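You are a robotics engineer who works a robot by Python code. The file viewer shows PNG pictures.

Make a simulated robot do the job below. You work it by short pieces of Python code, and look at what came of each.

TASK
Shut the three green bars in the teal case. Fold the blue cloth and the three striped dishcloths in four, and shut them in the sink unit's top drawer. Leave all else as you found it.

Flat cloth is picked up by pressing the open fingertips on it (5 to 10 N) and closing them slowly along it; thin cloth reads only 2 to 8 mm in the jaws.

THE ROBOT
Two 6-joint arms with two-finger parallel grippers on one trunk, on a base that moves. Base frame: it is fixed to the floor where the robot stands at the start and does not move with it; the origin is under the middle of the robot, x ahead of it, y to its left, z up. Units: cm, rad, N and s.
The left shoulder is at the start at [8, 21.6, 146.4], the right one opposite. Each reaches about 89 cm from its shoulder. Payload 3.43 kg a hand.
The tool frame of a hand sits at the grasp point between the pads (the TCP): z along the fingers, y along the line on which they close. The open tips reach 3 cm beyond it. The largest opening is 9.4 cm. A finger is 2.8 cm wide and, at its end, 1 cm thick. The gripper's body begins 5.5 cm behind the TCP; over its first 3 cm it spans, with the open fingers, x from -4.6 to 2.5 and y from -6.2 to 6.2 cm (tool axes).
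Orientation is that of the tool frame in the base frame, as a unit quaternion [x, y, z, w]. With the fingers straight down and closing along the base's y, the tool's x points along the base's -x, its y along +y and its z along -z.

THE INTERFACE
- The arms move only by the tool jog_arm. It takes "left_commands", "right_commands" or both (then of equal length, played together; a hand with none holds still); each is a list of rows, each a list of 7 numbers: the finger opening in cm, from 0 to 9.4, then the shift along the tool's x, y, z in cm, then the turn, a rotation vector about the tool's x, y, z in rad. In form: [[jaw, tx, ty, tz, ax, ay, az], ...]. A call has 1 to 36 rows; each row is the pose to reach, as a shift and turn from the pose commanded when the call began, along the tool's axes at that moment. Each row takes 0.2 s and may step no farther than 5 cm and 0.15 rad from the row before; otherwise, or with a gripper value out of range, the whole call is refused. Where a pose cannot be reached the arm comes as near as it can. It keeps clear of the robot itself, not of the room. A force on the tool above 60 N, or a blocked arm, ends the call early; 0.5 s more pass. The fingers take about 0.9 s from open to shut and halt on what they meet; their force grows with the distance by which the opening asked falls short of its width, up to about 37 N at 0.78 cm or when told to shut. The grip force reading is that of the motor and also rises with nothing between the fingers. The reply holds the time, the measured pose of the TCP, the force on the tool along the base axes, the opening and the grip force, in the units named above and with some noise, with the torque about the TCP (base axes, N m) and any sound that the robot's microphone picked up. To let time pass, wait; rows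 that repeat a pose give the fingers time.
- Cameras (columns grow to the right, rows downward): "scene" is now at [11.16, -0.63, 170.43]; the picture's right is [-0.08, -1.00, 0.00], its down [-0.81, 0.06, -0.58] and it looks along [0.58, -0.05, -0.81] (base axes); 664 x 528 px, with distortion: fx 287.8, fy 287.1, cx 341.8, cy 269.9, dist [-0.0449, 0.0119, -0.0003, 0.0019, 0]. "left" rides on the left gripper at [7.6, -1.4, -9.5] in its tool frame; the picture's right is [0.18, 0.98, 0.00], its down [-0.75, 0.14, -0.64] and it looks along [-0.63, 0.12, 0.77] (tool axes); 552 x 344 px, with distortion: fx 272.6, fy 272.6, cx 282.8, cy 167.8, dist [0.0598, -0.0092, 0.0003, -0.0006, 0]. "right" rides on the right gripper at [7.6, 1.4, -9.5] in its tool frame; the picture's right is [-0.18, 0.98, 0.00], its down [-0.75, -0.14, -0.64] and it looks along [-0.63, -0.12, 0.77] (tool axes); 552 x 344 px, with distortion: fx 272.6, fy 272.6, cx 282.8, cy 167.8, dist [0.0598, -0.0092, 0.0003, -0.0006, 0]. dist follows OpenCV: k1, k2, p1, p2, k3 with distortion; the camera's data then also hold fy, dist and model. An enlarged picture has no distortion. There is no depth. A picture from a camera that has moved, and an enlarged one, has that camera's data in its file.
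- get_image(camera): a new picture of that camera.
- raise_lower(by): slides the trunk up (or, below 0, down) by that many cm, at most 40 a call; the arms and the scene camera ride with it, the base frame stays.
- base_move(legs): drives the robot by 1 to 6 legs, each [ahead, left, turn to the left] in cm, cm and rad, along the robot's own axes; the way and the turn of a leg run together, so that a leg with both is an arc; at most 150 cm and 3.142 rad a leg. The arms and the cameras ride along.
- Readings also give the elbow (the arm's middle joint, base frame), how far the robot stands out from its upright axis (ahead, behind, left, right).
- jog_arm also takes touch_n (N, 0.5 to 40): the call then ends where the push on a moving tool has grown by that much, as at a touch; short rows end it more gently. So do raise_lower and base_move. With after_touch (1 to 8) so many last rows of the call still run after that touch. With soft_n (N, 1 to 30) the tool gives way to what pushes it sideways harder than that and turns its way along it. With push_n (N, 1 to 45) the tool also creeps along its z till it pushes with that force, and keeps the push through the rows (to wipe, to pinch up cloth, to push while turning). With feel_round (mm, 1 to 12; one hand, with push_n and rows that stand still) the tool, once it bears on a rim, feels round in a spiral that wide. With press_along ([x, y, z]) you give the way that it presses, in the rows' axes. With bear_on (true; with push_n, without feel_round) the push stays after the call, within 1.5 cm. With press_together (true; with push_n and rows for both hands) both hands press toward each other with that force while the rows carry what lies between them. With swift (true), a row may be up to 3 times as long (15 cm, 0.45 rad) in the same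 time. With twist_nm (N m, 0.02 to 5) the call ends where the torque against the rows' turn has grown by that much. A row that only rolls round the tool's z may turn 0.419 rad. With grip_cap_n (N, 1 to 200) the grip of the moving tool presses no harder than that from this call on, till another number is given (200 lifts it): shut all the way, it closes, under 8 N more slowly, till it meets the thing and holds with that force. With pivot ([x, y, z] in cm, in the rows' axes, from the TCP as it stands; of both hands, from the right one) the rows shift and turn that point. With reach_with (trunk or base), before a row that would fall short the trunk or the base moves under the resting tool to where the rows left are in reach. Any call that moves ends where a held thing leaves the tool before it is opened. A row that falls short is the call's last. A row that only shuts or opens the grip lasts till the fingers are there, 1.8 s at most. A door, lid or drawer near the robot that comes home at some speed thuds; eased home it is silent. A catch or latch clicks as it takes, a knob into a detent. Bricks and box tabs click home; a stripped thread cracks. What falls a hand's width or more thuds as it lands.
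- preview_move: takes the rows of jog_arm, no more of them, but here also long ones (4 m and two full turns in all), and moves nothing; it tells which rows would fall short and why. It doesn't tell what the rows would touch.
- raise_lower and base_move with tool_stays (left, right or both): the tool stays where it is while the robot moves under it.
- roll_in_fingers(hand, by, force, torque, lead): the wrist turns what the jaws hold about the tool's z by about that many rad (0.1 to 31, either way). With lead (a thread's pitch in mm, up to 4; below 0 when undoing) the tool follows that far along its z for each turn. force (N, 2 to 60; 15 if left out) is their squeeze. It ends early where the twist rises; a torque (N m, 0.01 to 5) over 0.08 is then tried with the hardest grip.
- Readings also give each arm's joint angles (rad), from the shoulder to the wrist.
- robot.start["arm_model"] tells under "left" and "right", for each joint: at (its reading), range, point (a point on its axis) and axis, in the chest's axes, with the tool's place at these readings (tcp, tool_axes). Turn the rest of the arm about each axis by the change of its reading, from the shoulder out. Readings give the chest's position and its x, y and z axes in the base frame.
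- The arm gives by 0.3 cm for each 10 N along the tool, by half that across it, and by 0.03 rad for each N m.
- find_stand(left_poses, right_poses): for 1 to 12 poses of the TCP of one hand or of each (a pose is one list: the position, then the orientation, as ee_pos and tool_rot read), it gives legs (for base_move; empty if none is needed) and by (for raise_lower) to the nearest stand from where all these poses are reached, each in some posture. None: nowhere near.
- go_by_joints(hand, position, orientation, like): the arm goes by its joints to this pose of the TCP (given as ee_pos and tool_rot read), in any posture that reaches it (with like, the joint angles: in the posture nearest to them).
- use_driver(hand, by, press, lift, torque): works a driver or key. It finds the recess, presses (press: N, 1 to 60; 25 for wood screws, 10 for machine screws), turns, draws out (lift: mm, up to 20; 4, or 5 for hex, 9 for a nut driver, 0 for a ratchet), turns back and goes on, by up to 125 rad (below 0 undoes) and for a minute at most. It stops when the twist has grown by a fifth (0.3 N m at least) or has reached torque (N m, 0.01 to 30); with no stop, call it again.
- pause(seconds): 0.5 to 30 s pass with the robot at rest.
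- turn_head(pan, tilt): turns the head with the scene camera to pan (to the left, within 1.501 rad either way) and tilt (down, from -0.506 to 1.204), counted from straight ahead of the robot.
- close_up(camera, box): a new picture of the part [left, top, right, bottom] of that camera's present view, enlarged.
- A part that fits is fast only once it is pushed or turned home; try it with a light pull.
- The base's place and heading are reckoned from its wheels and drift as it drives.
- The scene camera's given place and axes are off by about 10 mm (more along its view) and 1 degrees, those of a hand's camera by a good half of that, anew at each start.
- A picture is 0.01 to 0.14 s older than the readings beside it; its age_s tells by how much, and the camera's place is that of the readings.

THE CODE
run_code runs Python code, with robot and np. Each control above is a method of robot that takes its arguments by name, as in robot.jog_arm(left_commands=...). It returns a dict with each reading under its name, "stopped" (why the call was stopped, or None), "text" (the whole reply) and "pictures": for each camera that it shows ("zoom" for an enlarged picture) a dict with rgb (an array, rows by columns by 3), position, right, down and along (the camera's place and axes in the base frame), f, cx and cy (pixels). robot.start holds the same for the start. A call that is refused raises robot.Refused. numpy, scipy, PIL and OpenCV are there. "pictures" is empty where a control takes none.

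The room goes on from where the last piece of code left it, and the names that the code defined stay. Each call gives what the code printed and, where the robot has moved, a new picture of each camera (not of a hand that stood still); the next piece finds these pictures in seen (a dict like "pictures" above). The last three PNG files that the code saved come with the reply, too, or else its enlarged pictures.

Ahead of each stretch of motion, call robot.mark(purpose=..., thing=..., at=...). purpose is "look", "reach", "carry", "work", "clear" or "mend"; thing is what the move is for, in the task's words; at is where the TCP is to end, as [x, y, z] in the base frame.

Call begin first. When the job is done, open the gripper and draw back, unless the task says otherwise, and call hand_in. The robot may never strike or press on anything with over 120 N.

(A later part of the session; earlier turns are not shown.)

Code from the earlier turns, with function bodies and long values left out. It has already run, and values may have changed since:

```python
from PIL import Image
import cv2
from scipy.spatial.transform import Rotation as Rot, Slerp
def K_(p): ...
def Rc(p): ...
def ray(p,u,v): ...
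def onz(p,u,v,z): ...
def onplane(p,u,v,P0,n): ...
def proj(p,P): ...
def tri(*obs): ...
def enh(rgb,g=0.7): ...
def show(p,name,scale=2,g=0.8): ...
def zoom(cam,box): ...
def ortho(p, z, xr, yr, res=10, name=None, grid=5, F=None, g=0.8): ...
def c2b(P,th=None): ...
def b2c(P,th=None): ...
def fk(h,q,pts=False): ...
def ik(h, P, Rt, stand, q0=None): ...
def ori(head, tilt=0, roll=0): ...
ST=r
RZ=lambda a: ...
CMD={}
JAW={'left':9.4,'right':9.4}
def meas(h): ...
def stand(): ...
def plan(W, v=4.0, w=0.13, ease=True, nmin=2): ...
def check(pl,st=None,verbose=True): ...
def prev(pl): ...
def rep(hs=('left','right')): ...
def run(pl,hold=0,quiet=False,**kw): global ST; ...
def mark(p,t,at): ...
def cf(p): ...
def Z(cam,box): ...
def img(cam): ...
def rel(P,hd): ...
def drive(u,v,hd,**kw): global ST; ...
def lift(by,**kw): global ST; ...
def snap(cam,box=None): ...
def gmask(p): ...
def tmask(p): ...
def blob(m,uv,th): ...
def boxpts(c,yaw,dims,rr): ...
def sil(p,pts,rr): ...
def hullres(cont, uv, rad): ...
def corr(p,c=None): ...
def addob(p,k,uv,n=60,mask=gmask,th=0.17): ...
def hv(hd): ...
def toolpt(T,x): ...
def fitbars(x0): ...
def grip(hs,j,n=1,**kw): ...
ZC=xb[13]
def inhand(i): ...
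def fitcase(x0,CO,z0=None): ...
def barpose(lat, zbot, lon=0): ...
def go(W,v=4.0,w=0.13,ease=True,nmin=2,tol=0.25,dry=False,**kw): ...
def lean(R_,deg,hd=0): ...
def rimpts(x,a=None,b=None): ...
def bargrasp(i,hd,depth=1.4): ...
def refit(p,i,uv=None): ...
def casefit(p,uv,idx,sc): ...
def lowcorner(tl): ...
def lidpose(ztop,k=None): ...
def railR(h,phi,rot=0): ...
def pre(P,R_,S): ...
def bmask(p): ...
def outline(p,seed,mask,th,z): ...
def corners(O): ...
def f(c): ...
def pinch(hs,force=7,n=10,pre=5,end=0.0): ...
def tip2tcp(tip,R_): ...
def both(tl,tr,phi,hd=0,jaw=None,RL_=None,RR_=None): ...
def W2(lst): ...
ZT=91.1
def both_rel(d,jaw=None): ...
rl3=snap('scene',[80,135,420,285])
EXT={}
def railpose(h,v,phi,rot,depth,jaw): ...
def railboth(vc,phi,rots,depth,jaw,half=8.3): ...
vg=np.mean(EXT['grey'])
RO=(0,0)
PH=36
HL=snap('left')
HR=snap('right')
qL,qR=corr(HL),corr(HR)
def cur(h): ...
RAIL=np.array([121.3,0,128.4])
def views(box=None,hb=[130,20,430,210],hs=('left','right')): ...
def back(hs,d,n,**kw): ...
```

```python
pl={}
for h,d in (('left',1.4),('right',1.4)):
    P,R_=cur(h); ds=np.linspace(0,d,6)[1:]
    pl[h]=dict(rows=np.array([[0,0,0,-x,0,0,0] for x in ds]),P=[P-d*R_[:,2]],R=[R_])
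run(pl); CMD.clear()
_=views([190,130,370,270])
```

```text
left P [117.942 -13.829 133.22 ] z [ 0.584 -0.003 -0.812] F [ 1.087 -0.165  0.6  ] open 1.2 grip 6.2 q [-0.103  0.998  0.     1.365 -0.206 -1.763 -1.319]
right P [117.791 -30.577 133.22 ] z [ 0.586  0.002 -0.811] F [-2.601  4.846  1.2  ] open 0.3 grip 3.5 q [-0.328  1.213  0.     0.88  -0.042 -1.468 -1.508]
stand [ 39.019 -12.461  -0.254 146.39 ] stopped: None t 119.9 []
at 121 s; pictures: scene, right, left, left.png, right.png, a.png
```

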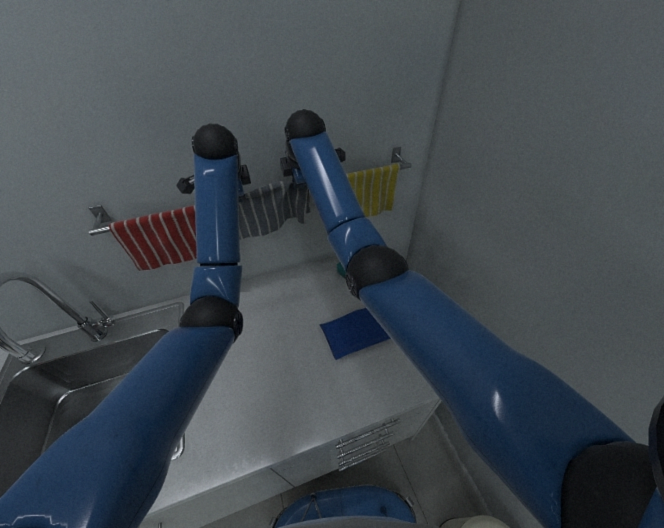

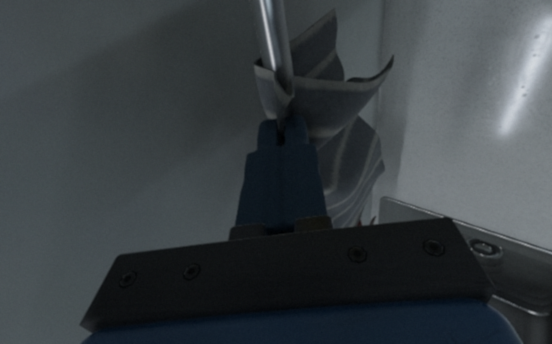

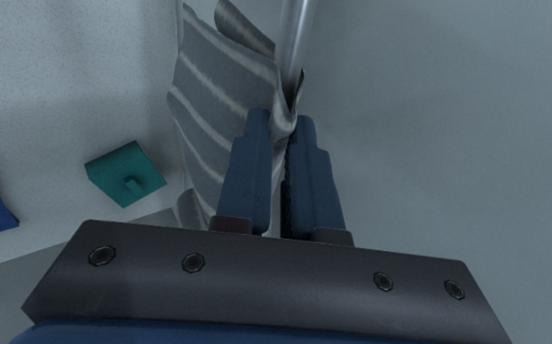

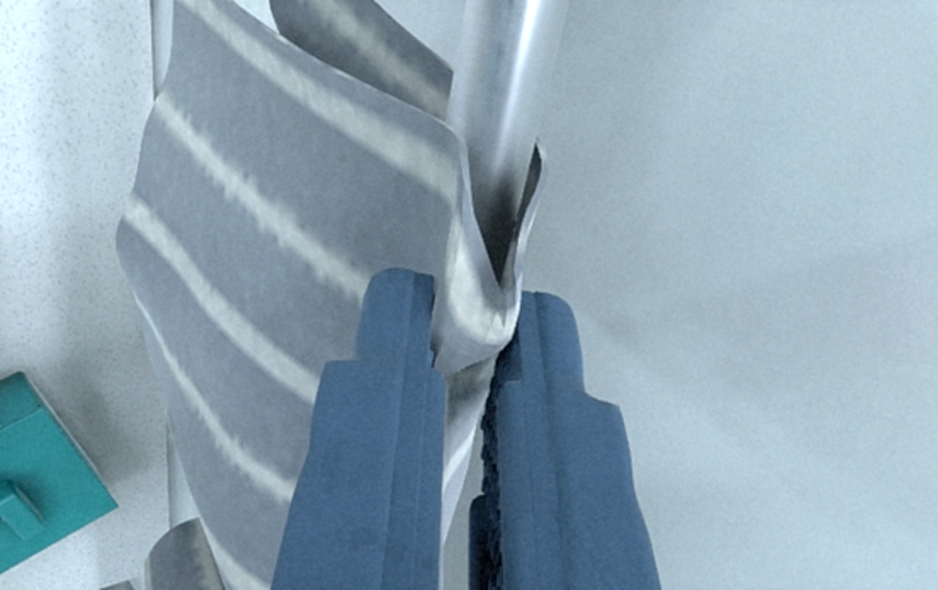

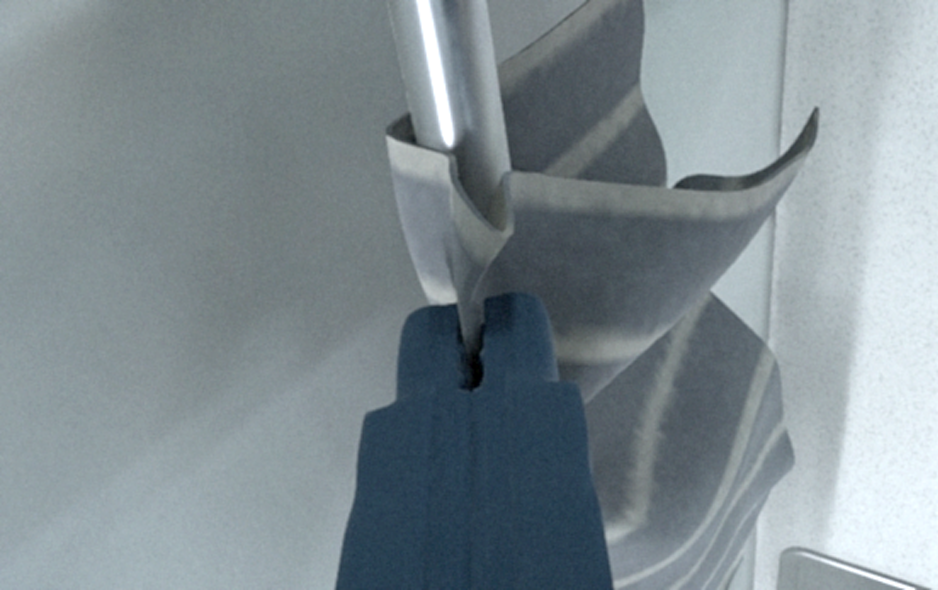

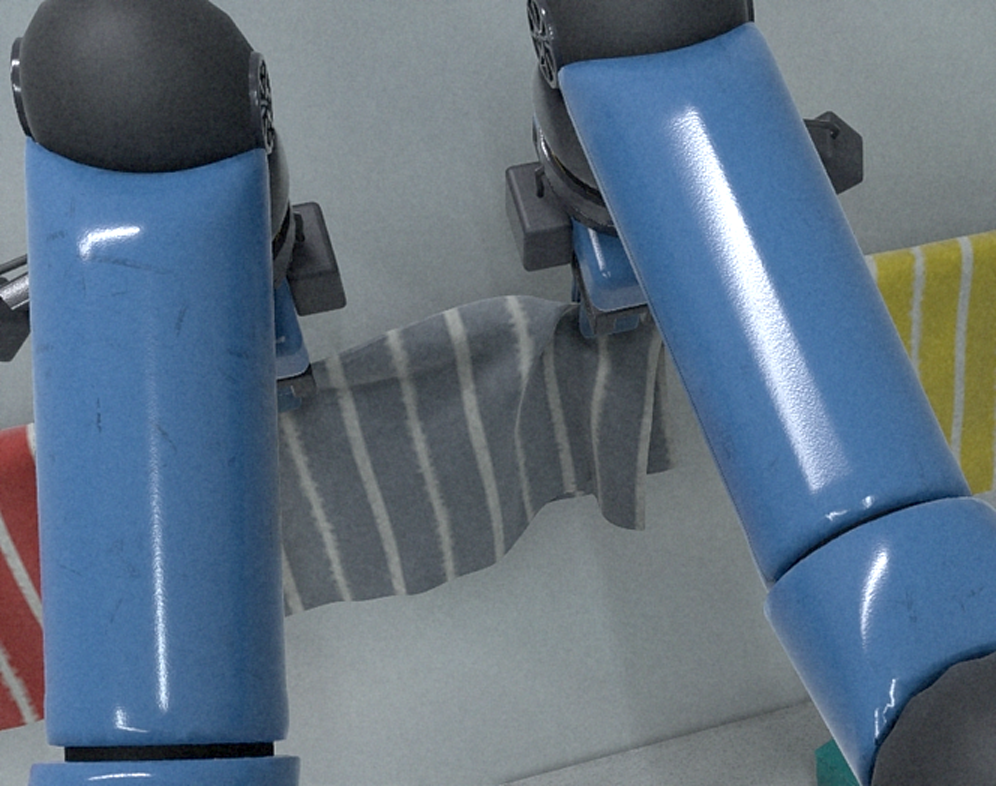

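```python
grip(['left','right'],0,grip_cap_n=20)
mark('carry','grey striped dishcloth',[70,vg-8.3,94.5])
def tip(h): P,R_=cur(h); return P+3*R_[:,2]
tl,tr=tip('left'),tip('right'); print(tl,tr)
a_,b_=tl[1]+0.25,tr[1]-0.25
W=W2([both([117,a_,136],[117,b_,136],42),both([111,a_,140],[111,b_,140],50),both([101,a_,136],[101,b_,136],52),both([93,a_,120],[93,b_,120],42)])
go(W,v=2.5,w=0.1)
_=views([200,170,400,360],None)
```

```text
left P [117.968 -13.792 133.22 ] z [ 0.588 -0.008 -0.809] F [ 0.221 -0.539  0.7  ] open 0.97 grip 17.7 q [-0.103  0.997  0.     1.368 -0.204 -1.759 -1.319]
right P [117.794 -30.557 133.25 ] z [ 0.586  0.002 -0.811] F [-2.098  4.163  0.9  ] open 0.25 grip 17.0 q [-0.328  1.215  0.     0.878 -0.042 -1.468 -1.506]
stand [ 39.    -12.458  -0.254 146.4  ] stopped: None t 121.7 []
[119.694 -13.839 130.785] [119.548 -30.571 130.788]
Traceback (most recent call last):
  File "code58", line 7, in <module>
    go(W,v=2.5,w=0.1)
    ~~^^^^^^^^^^^^^^^
  File "code23", line 10, in go
    elif max(E)>tol: raise RuntimeError('%s out of reach: %.2f at row %d of %d, q %s'%(h,max(E),np.argmax(E),len(E),Q[int(np.argmax(E))]))
                     ^^^^^^^^^^^^^^^^^^^^^^^^^^^^^^^^^^^^^^^^^^^^^^^^^^^^^^^^^^^^^^^^^^^^^^^^^^^^^^^^^^^^^^^^^^^^^^^^^^^^^^^^^^^^^^^^^^^^^
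RuntimeError: left out of reach: 0.48 at row 11 of 20, q [-0.344  0.631  0.     2.267 -0.521 -2.007 -1.42 ]
at 122 s; pictures: scene
```

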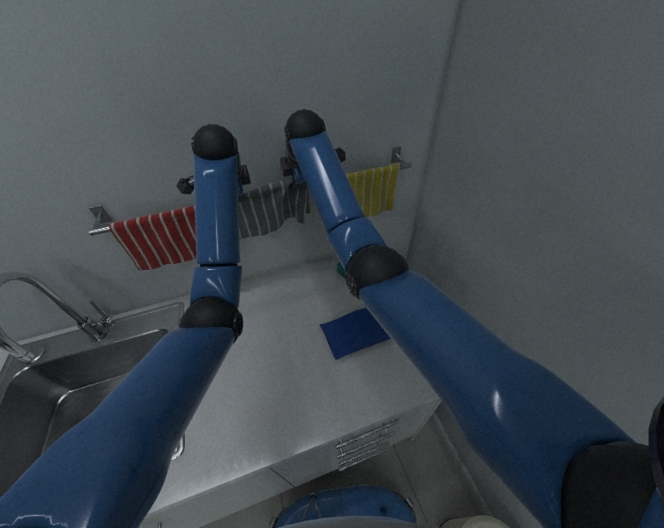

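```python
W=W2([both([117,a_,135.5],[117,b_,135.5],44),both([111,a_,138.5],[111,b_,138.5],54),both([102,a_,133],[102,b_,133],58),both([93,a_-.6,119],[93,b_-.6,119],52),both([87,a_-1,111],[87,b_-1,111],45)])
go(W,v=2.6,w=0.1)
_=views([230,260,430,440],None)
```

```text
left P [ 84.967 -14.688 112.92 ] z [ 0.71   0.005 -0.704] F [ 1.734 -0.567  0.3  ] open 0.97 grip 17.7 q [-0.604 -0.072  0.     2.334 -0.572 -1.665 -0.946]
right P [ 84.932 -31.737 113.01 ] z [ 0.707 -0.005 -0.707] F [-3.467  4.472  1.1  ] open 0.25 grip 17.5 q [-0.38  -0.031  0.     2.295 -0.096 -1.484 -1.47 ]
stand [ 39.01  -12.46   -0.254 146.4  ] stopped: None t 127.0 []
at 127 s; pictures: scene, right, left, left.png, right.png, a.png
```

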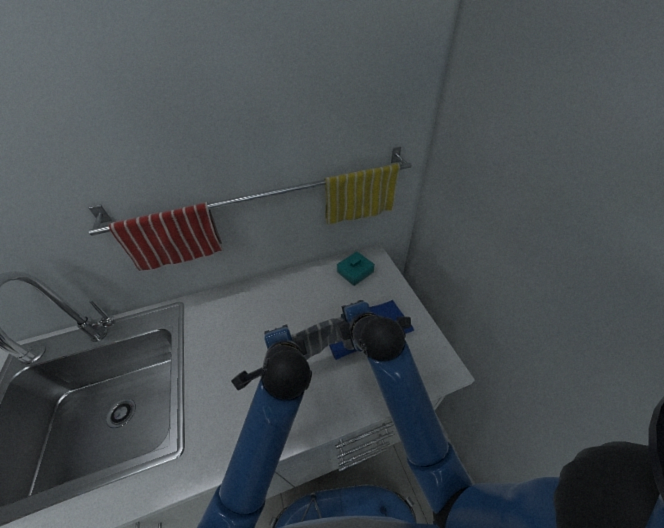

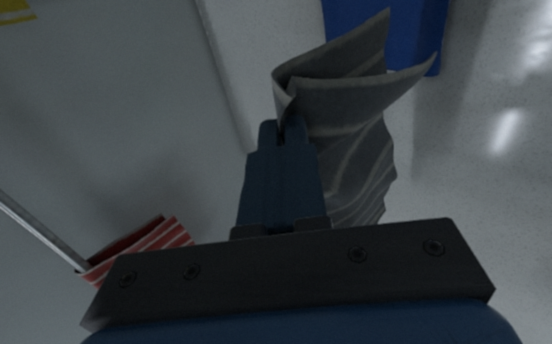

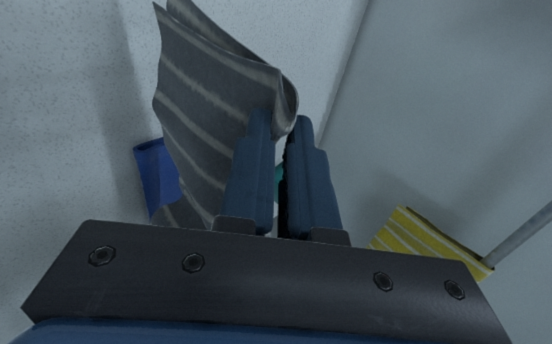

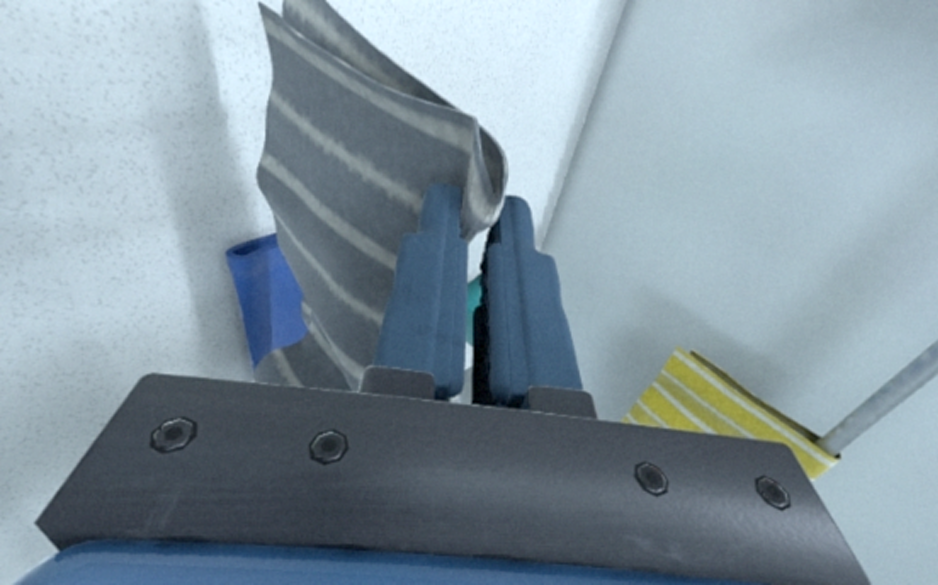

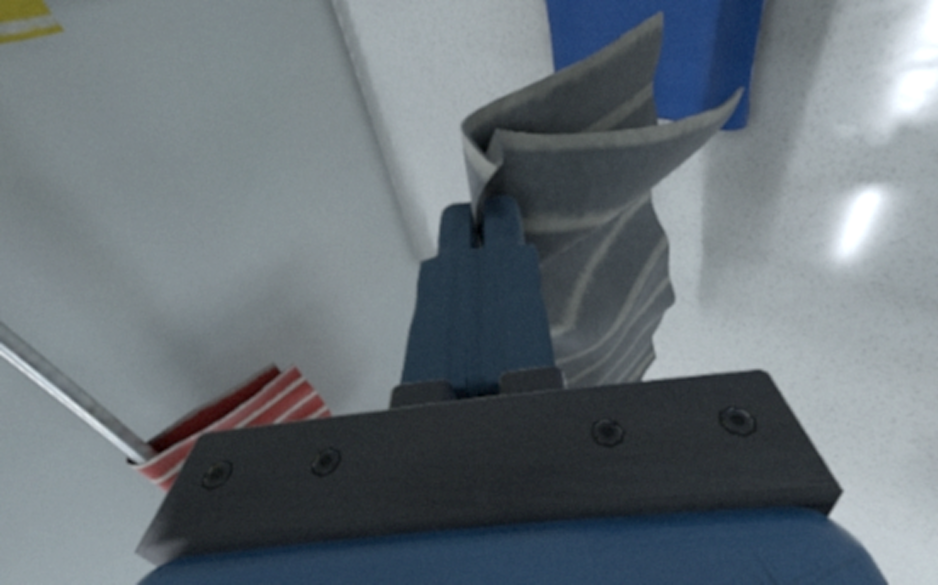

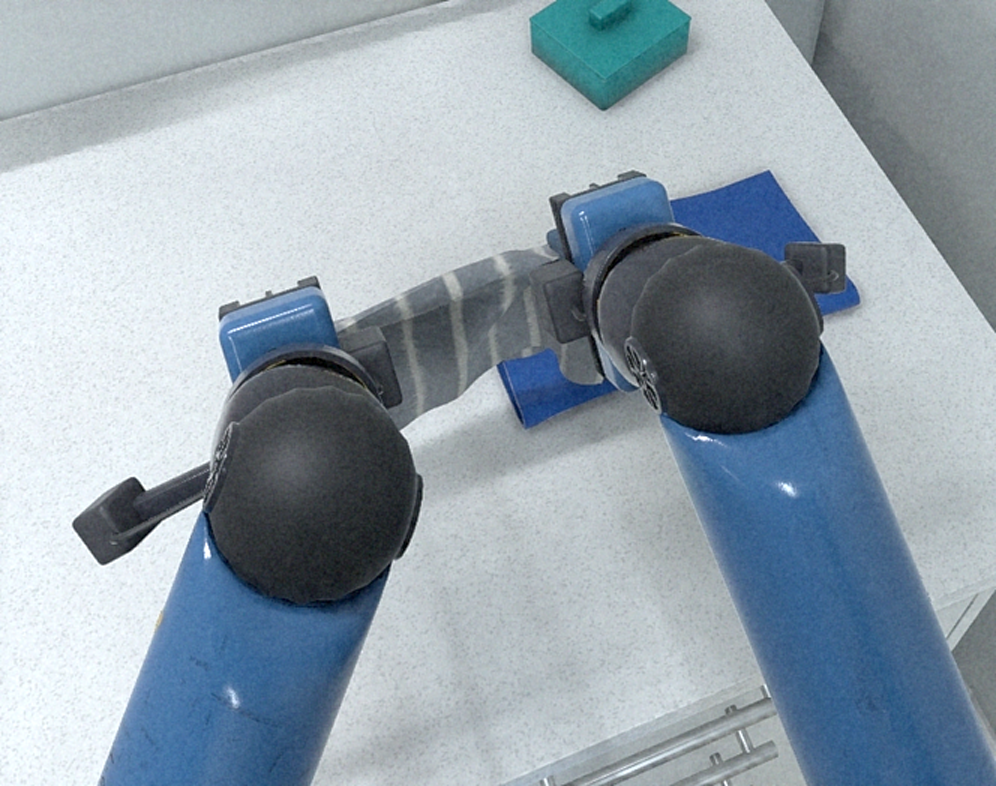

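```python
a_,b_=tip('left')[1],tip('right')[1]
def laypath(a_,b_,uf,phi=48,L=15.5):
    pts=[(uf+L+0.3,L+0.2,42),(uf+L*0.78,L*0.74,43),(uf+L*0.42,L*0.40,45),(uf+2.0,2.7,phi),(uf,1.5,phi)]
    return W2([both([u,a_,ZT+h],[u,b_,ZT+h],min(ph,phi)) for u,h,ph in pts])
for uf,phi in((69.5,48),(69.5,38)):
    _=go(laypath(a_,b_,uf,phi),v=1.6,w=0.1,dry=True)
```

```text
left n 19 err 0.00 row 18 wrist min -1.66 max -1.48 elbow 1.98..2.33 q end [-1.322 -0.401  0.     1.985 -0.838 -1.584 -0.006]
right n 19 err 0.00 row 18 wrist min -1.48 max -0.67 elbow 2.13..2.29 q end [-0.571 -0.676  0.     2.126 -0.38  -0.674 -1.052]
left rows 19 ik err 0.00 max dq 0.08 q end [-1.322 -0.401  0.     1.985 -0.838 -1.584 -0.006] elbow [ 52.209  17.136 111.602] arm low over counter 116.9 cam low 101.0
right rows 19 ik err 0.00 max dq 0.07 q end [-0.571 -0.676  0.     2.126 -0.38  -0.674 -1.052] elbow [ 22.512 -41.508 115.819] arm low over counter 116.9 cam low 101.0
left hand would fall short: row 15, 16, 17, 18, 19 (row 15: the arm would meet the robot's body; short by 1.1 cm and 0.017 rad; no clear posture reaches the last pose from here; it does with the base -10.0 cm ahead and 0.0 to the left; it does with the tool turned by [-0.07, 0.524, 0.0] rad about the base axes; with reach_with the robot looks for a place from which the rows are in reach)
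left n 19 err 0.00 row 0 wrist min -1.71 max -1.53 elbow 2.07..2.33 q end [-1.181 -0.4    0.     2.071 -0.656 -1.567 -0.169]
right n 19 err 0.00 row 18 wrist min -1.54 max -0.94 elbow 2.19..2.29 q end [-0.505 -0.606  0.     2.186 -0.19  -0.941 -1.259]
left rows 19 ik err 0.00 max dq 0.06 q end [-1.181 -0.4    0.     2.071 -0.656 -1.567 -0.169] elbow [ 50.702  17.006 111.593] arm low over counter 116.5 cam low 102.5
right rows 19 ik err 0.00 max dq 0.04 q end [-0.505 -0.606  0.     2.186 -0.19  -0.941 -1.259] elbow [ 24.248 -39.713 114.52 ] arm low over counter 116.5 cam low 102.5
left hand would fall short: row 17, 18, 19 (row 17: the arm would meet the robot's body; short by 0.9 cm and 0.0 rad; no clear posture reaches the last pose from here; it does with the base -10.0 cm ahead and 0.0 to the left; it does with the tool turned by [-0.035, 0.262, 0.0] rad about the base axes; with reach_with the robot looks for a place from which the rows are in reach)
at 127 s; pictures: scene
```

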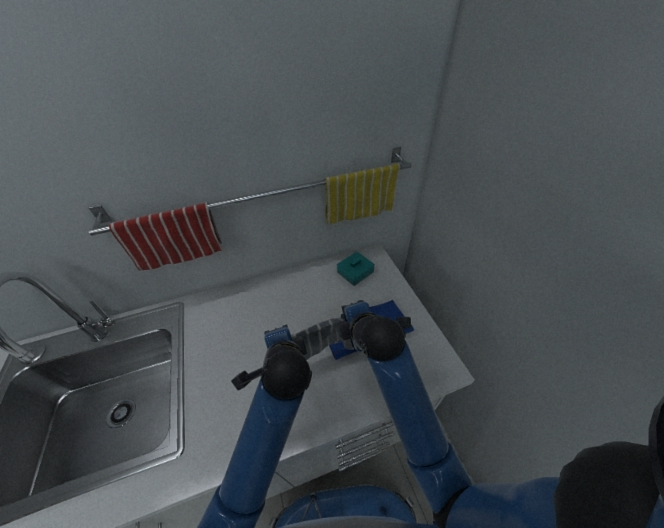

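```python
def bodyclr(h,P,R_,st,q0):
    q,e,pp=ik(h,P,R_,st,q0); X=np.array([pp[3]*(1-t)+pp[5]*t for t in np.linspace(0,1,15)])
    L_=(X-[st[0],st[1],0])@RZ(st[2]); d=np.hypot(L_[:,0],L_[:,1]); i=np.argmin(d); return round(d[i],1),L_[i].round(1),round(e,2),q
for uf,phi,row in((69.5,48,15),(69.5,38,17)):
    pl=plan(laypath(a_,b_,uf,phi),1.6,0.1)
    for i in (row-2,row-1): print(bodyclr('left',pl['left']['P'][i],pl['left']['R'][i],stand(),ST['left_joint angles'])[:3])
for name,vc in (('grey',-23.3),('yellow',-49.3),('red',2.3)):
  for st in ((27,-9.5,-0.25,146.4),(23,-9,-0.25,146.4),(27,-9.5,0,146.4)):
    o=[]
    for u,z,ph in((66,ZT+2.2,48),(86,ZT+16,42)):
      for h,(P,R_,_) in zip(('left','right'),both([u,vc+8.5,z],[u,vc-8.5,z],ph)):
        c=bodyclr(h,P,R_,st,ST[h+'_joint angles']); o.append('%s d%.0f e%.1f w%.2f'%(h[0],c[0],c[2],c[3][5]))
    print(name,st,o)
```

```text
(np.float64(17.4), array([ 15.2,   8.5, 112.1]), 0.0)
(np.float64(16.4), array([ 15.1,   6.3, 111.1]), 0.0)
(np.float64(17.4), array([ 15.2,   8.5, 112.4]), 0.0)
(np.float64(16.6), array([ 15.3,   6.3, 111.8]), 0.0)
grey (27, -9.5, -0.25, 146.4) ['l d19 e0.0 w-1.37', 'r d23 e0.0 w-0.75', 'l d24 e0.0 w-1.51', 'r d27 e0.0 w-1.36']
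grey (23, -9, -0.25, 146.4) ['l d20 e0.0 w-1.29', 'r d23 e0.0 w-0.79', 'l d26 e0.0 w-1.46', 'r d29 e0.0 w-1.32']
grey (27, -9.5, 0, 146.4) ['l d17 e0.0 w-1.29', 'r d21 e0.0 w-0.67', 'l d23 e0.0 w-1.45', 'r d26 e0.0 w-1.41']
yellow (27, -9.5, -0.25, 146.4) ['l d16 e0.0 w-1.38', 'r d23 e0.0 w-1.17', 'l d27 e0.0 w-1.38', 'r d37 e0.0 w-1.36']
yellow (23, -9, -0.25, 146.4) ['l d18 e0.0 w-1.30', 'r d25 e0.0 w-1.12', 'l d30 e0.0 w-1.28', 'r d39 e0.0 w-1.29']
yellow (27, -9.5, 0, 146.4) ['l d14 e0.0 w-1.24', 'r d21 e0.0 w-1.29', 'l d26 e0.0 w-1.18', 'r d36 e0.0 w-1.45']
red (27, -9.5, -0.25, 146.4) ['l d17 e0.0 w-0.60', 'r d15 e0.0 w-1.18', 'l d24 e0.0 w-1.43', 'r d22 e0.0 w-1.36']
red (23, -9, -0.25, 146.4) ['l d18 e0.0 w-0.66', 'r d17 e0.0 w-1.11', 'l d27 e0.0 w-1.41', 'r d24 e0.0 w-1.30']
red (27, -9.5, 0, 146.4) ['l d22 e0.0 w-0.68', 'r d17 e0.0 w-1.27', 'l d26 e0.0 w-1.41', 'r d24 e0.0 w-1.45']
at 127 s; pictures: none, as the robot has not moved
```

```python
drive(27,-9.5,-0.25,tool_stays='both')
a_,b_=tip('left')[1],tip('right')[1]
mark('work','grey striped dishcloth',[67.5,b_,94.5])
go(laypath(a_,b_,69.7,48),v=1.6,w=0.1)
_=views([220,230,420,410],None)
```

```text
left P [ 84.979 -14.943 112.95 ] z [ 0.709  0.004 -0.705] F [-0.146  1.034  0.2  ] open 0.97 grip 18.3 q [-0.424  0.204  0.     1.997 -0.464 -1.541 -1.04 ]
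right P [ 84.897 -32.035 113.04 ] z [ 0.709 -0.004 -0.706] F [-3.591  6.312  1.1  ] open 0.25 grip 16.9 q [-0.265  0.258  0.     1.922 -0.014 -1.395 -1.559]
stand [ 27.026  -9.584  -0.253 146.39 ] stopped: None t 130.0 []
left P [ 67.62  -14.952  94.59 ] z [ 0.741 -0.001 -0.672] F [ 1.287 -1.511 -0.4  ] open 0.97 grip 17.7 q [-0.85  -0.236  0.     1.864 -0.763 -1.271 -0.37 ]
right P [ 67.484 -32.137  94.57 ] z [ 0.742 -0.003 -0.67 ] F [-2.313  5.409  1.   ] open 0.25 grip 17.6 q [-0.274 -0.353  0.     1.953 -0.028 -0.764 -1.536]
stand [ 27.134  -9.672  -0.253 146.4  ] stopped: None t 134.7 []
at 135 s; pictures: scene, right, left, left.png, right.png, a.png
```

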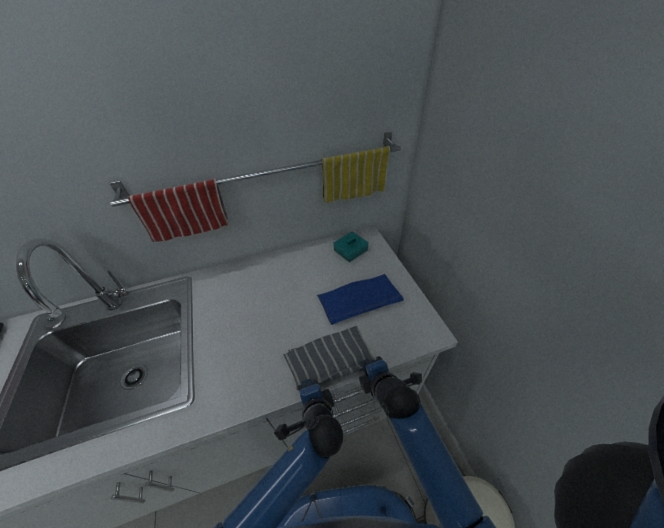

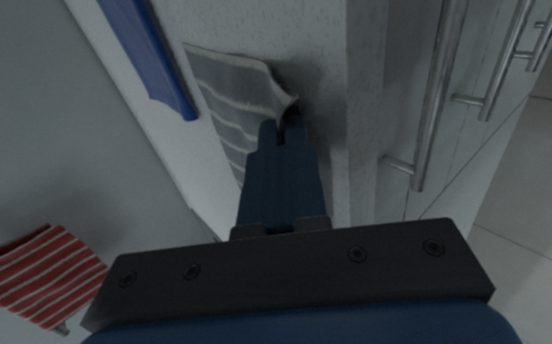

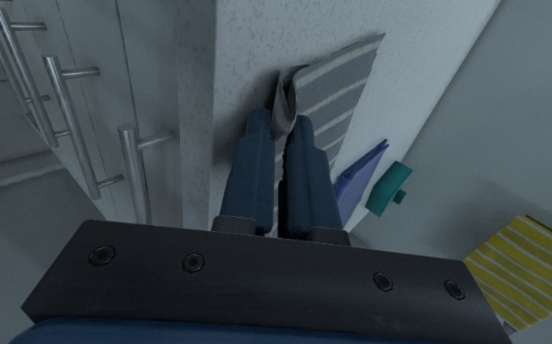

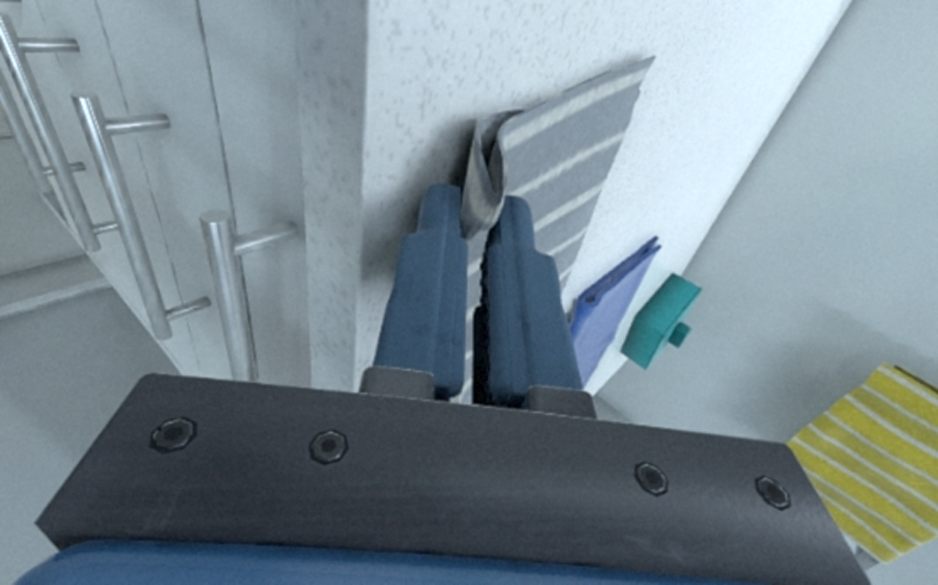

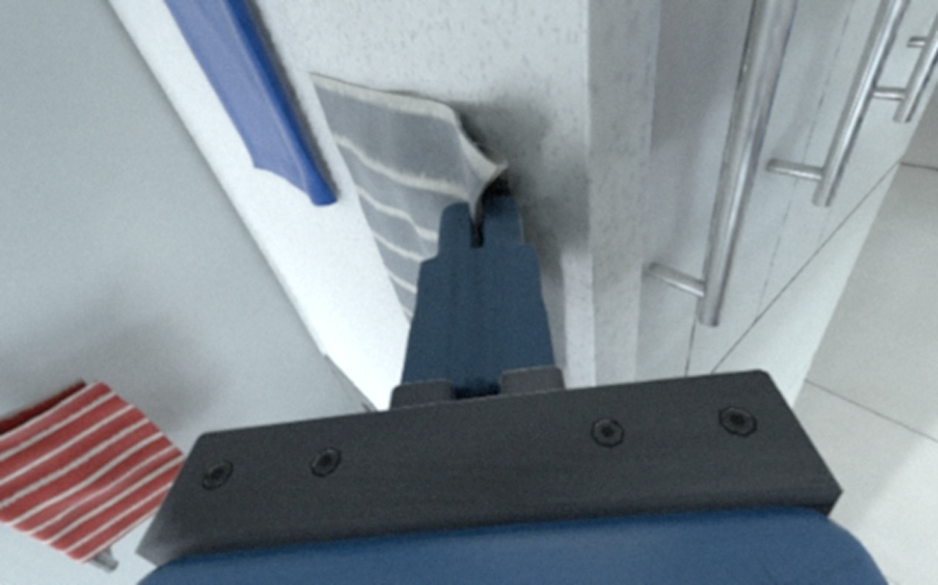

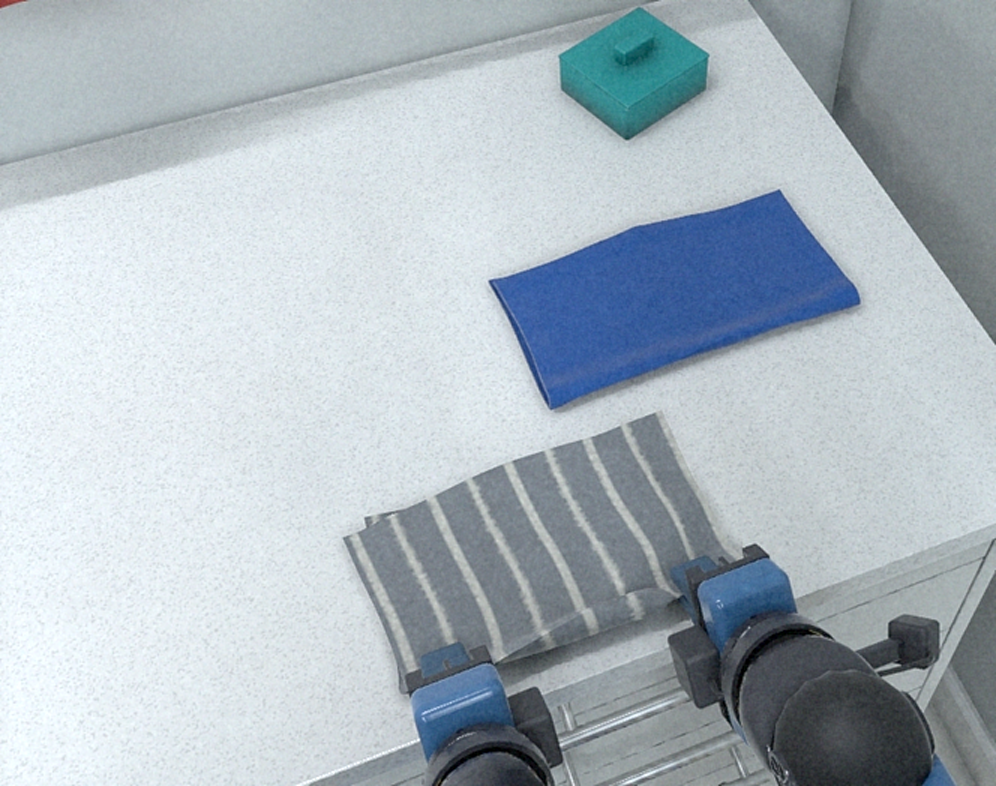

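```python
mark('clear','grey striped dishcloth',[63,b_,98])
go(W2([both_rel([0,0,0.4],2.4)]),nmin=3,ease=False,quiet=True,grip_cap_n=200)
go(W2([both_rel([-2.8,0,0.8],2.6),both_rel([-3.6,0,4.5],3)]),v=1.8)
vs=views([250,280,400,420],[100,0,460,230])
```

```text
left P [ 63.943 -14.989  99.43 ] z [ 0.743 -0.005 -0.669] F [ 1.023 -2.583 -0.5  ] open 3.06 grip 0.1 q [-0.981 -0.276  0.     2.046 -0.782 -1.457 -0.374]
right P [ 63.9   -32.087  99.52 ] z [ 0.74  -0.004 -0.672] F [-1.739  3.198  1.3  ] open 2.99 grip 0.0 q [-0.281 -0.457  0.     2.176 -0.031 -0.887 -1.532]
stand [ 27.114  -9.669  -0.253 146.4  ] stopped: None t 137.6 []
at 138 s; pictures: scene, right, left, left.png, right.png, a.png
```

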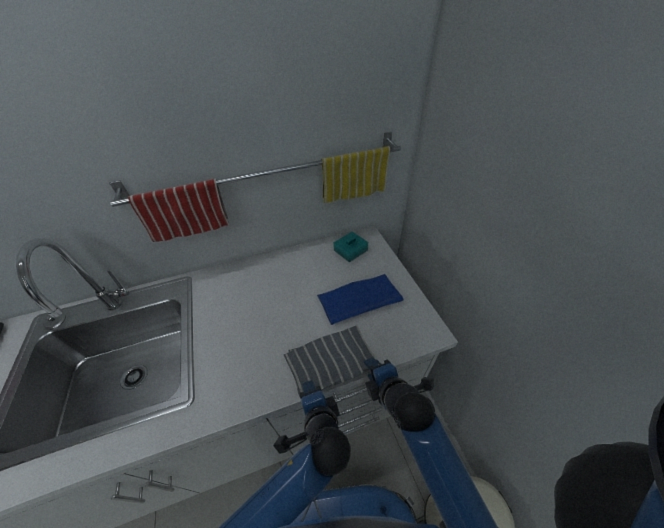

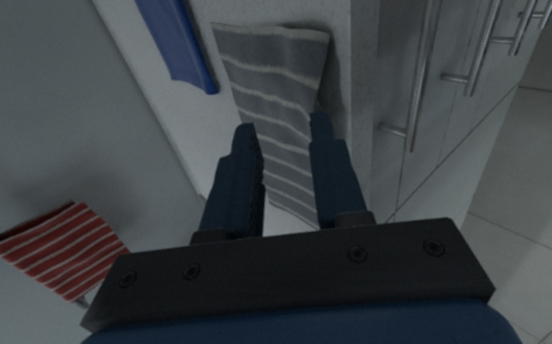

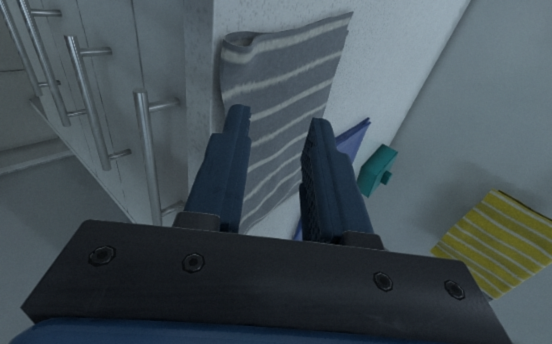

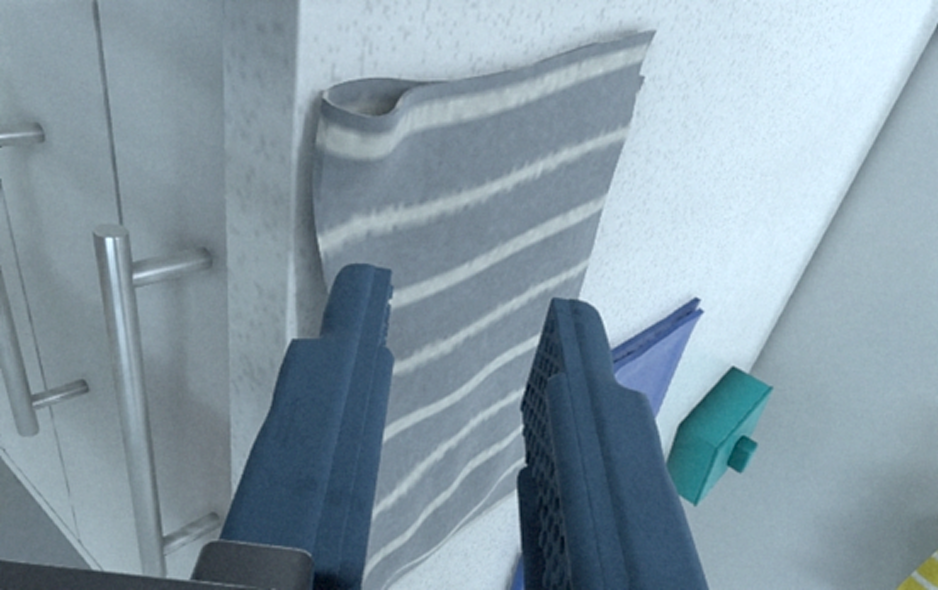

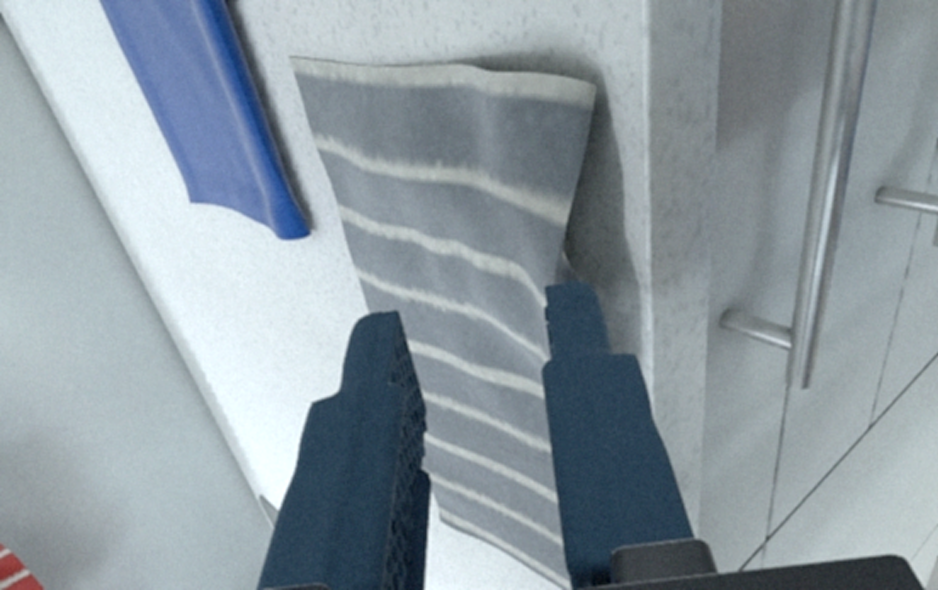

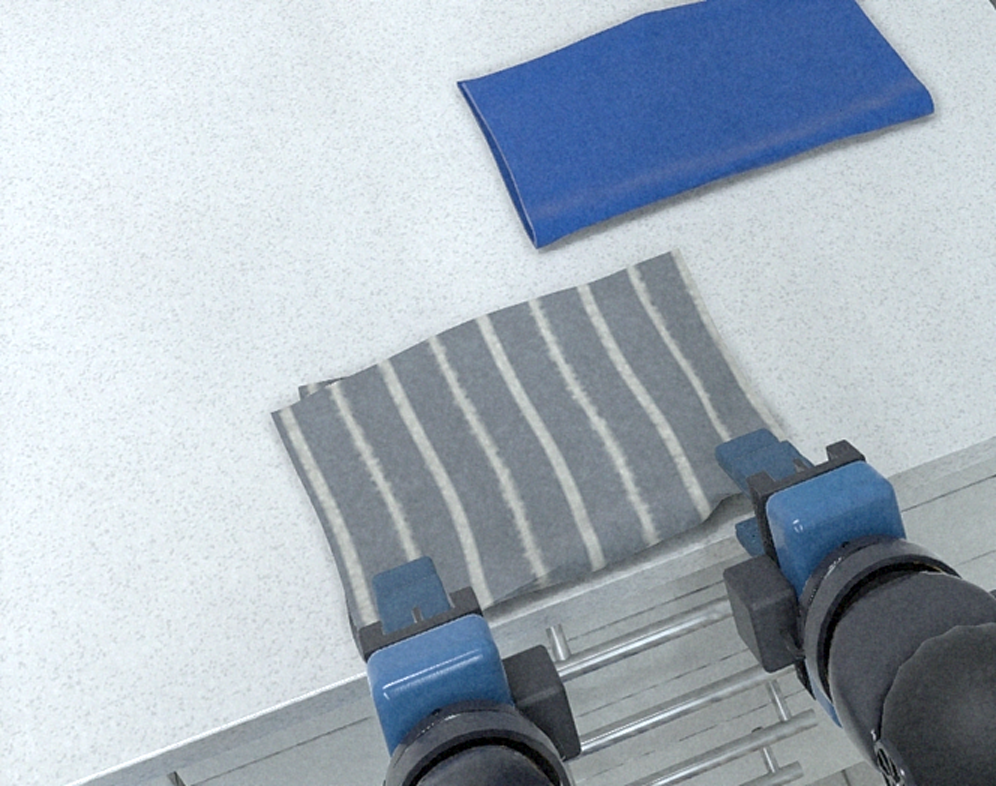

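```python
p=snap('right',[200,5,350,99]); show(p,'a',2)
p=snap('scene',[335,315,395,375]); show(p,'b',1.5)
ortho(corr(vs[2]),ZC+0.3,(62,90),(-42,-6),24,'c',grid=2)
```

```text
at 138 s; pictures: a.png, b.png, c.png
```

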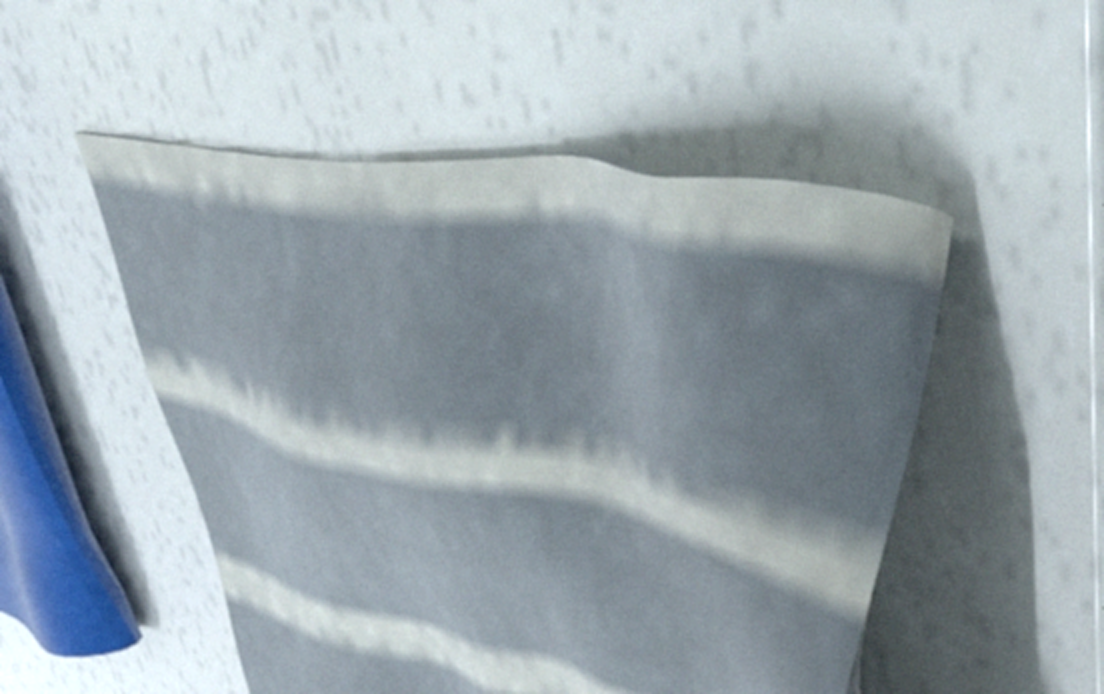

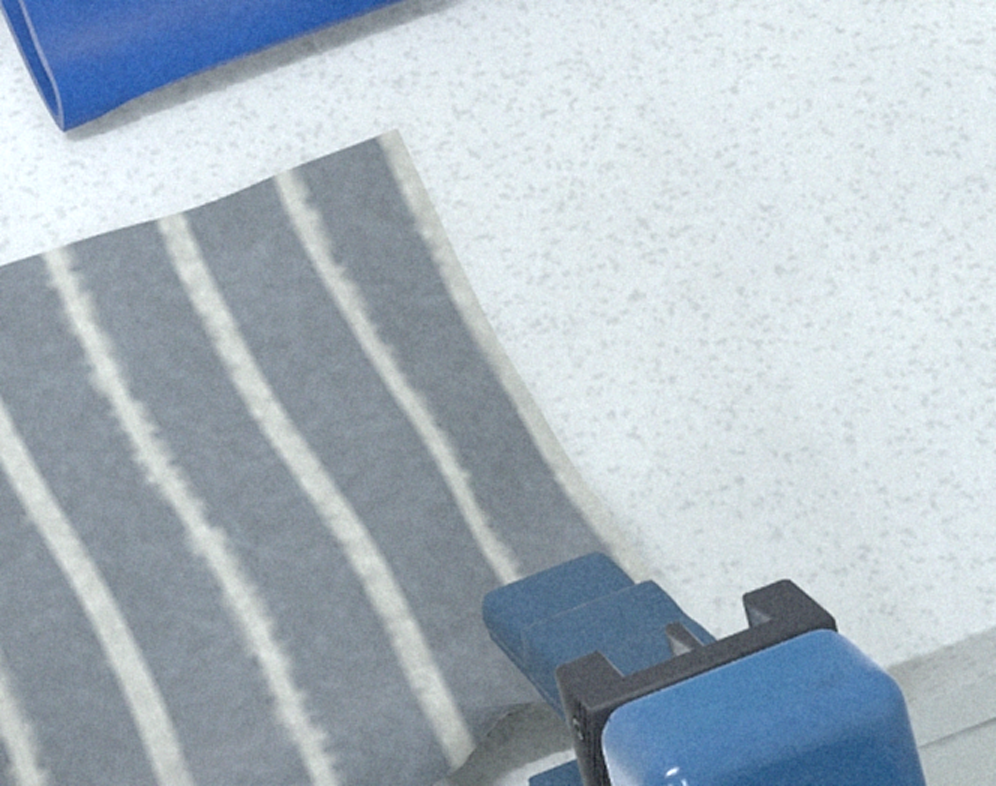

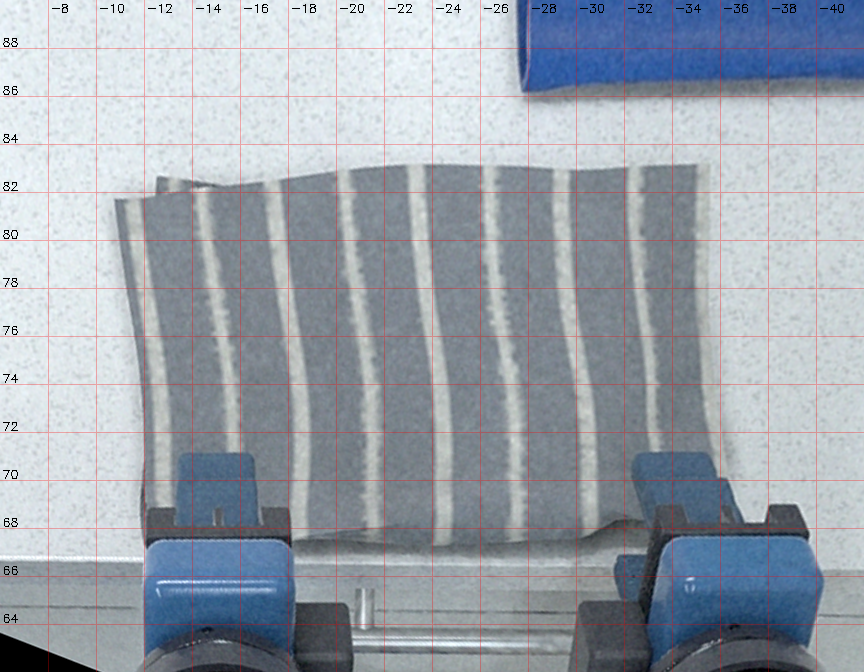

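```python
RAIL=np.array([120.75,0,129.1])
SR=(39,-2,0.0); vrd=np.mean(EXT['red']); PH=34; RO=(0,0); HALF=9.9
tl_,tr_=railboth(vrd,PH,RO,-4.5,4.0,HALF)
pL=pre(tl_[0],tl_[1],SR); pR=pre(tr_[0],tr_[1],SR); print(pL[0],pR[0])
for h,(P,R_,_) in zip(('left','right'),railboth(vrd,PH,RO,0.9,4,HALF)):
    print(h,ik(h,P,R_,SR+(146.4,),ST[h+'_joint angles'])[:2])
mid=both([88,-15.5,116],[83,-34.5,116],50,hd=-8,jaw=3.5)
W=W2([mid,((pL[0],pL[1],4.0),(pR[0],pR[1],4.0))])
_=go(W,v=4.2,dry=True)
```

```text
[106.649 -11.898 135.318] [101.688 -31.066 135.318]
left (array([-0.062,  1.063,  0.   ,  1.141, -0.035, -1.611, -1.521]), 9.754342967364669e-14)
right (array([-0.309,  1.162,  0.   ,  0.923, -0.171, -1.515, -1.302]), 4.5908312475797515e-14)
left n 16 err 0.00 row 11 wrist min -1.78 max -1.41 elbow 1.31..2.17 q end [-0.065  1.064  0.     1.308 -0.037 -1.779 -1.525]
right n 16 err 0.00 row 10 wrist min -1.73 max -0.90 elbow 1.12..2.25 q end [-0.324  1.146  0.     1.119 -0.18  -1.694 -1.321]
left rows 16 ik err 0.00 max dq 0.16 q end [-0.065  1.064  0.     1.308 -0.037 -1.779 -1.525] elbow [ 72.037  -1.276 132.075] arm low over counter 120.0 cam low 106.5
right rows 16 ik err 0.00 max dq 0.21 q end [-0.324  1.146  0.     1.119 -0.18  -1.694 -1.321] elbow [ 63.89  -30.094 134.854] arm low over counter 128.2 cam low 106.5
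every row is in reach
at 138 s; pictures: scene
```

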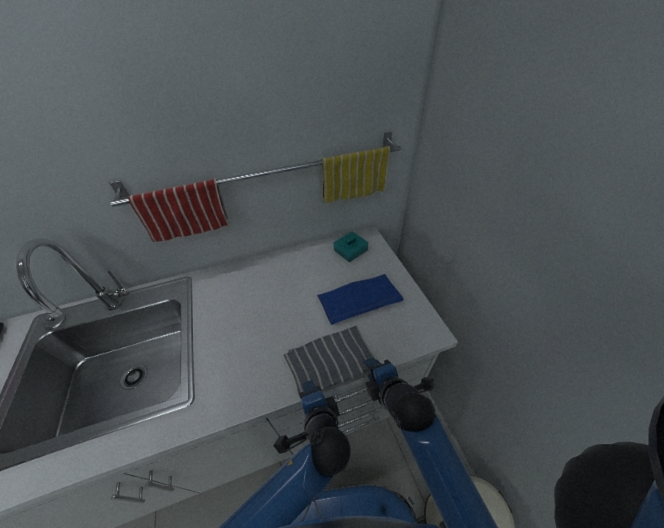

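```python
mark('reach','red striped dishcloth',railboth(vrd,PH,RO,0.7,4,HALF)[1][0])
go(W,v=4.2,quiet=True)
drive(*SR)
HL,HR,sa=views([130,120,350,290],None)
def overlay(ps,v0,v1):
    for p in ps:
        im=cv2.resize(enh(p['rgb']),None,fx=2,fy=2)
        for u,v in proj(corr(p),[RAIL+[0,v,0] for v in np.arange(v0,v1,1.)]):
            if abs(u)<2e3 and abs(v)<2e3: cv2.circle(im,(int(u*2),int(v*2)),2,(255,255,0),-1)
        Image.fromarray(im).save(p['cam']+'.png')
overlay([HL,HR],-10,23)
```

```text
left P [116.245  14.842 135.49 ] z [ 0.559 -0.    -0.829] F [ 1.87   0.322 -1.3  ] open 3.98 grip 0.0 q [-0.066  1.068  0.     1.302 -0.038 -1.78  -1.524]
right P [116.137  -4.886 135.4  ] z [ 0.564  0.    -0.826] F [-3.211  1.5   -0.6  ] open 3.89 grip 0.0 q [-0.325  1.145  0.     1.121 -0.18  -1.691 -1.325]
stand [ 38.5    -2.581  -0.004 146.4  ] stopped: None t 143.9 []
at 144 s; pictures: scene, right, left, a.png, left.png, right.png
```

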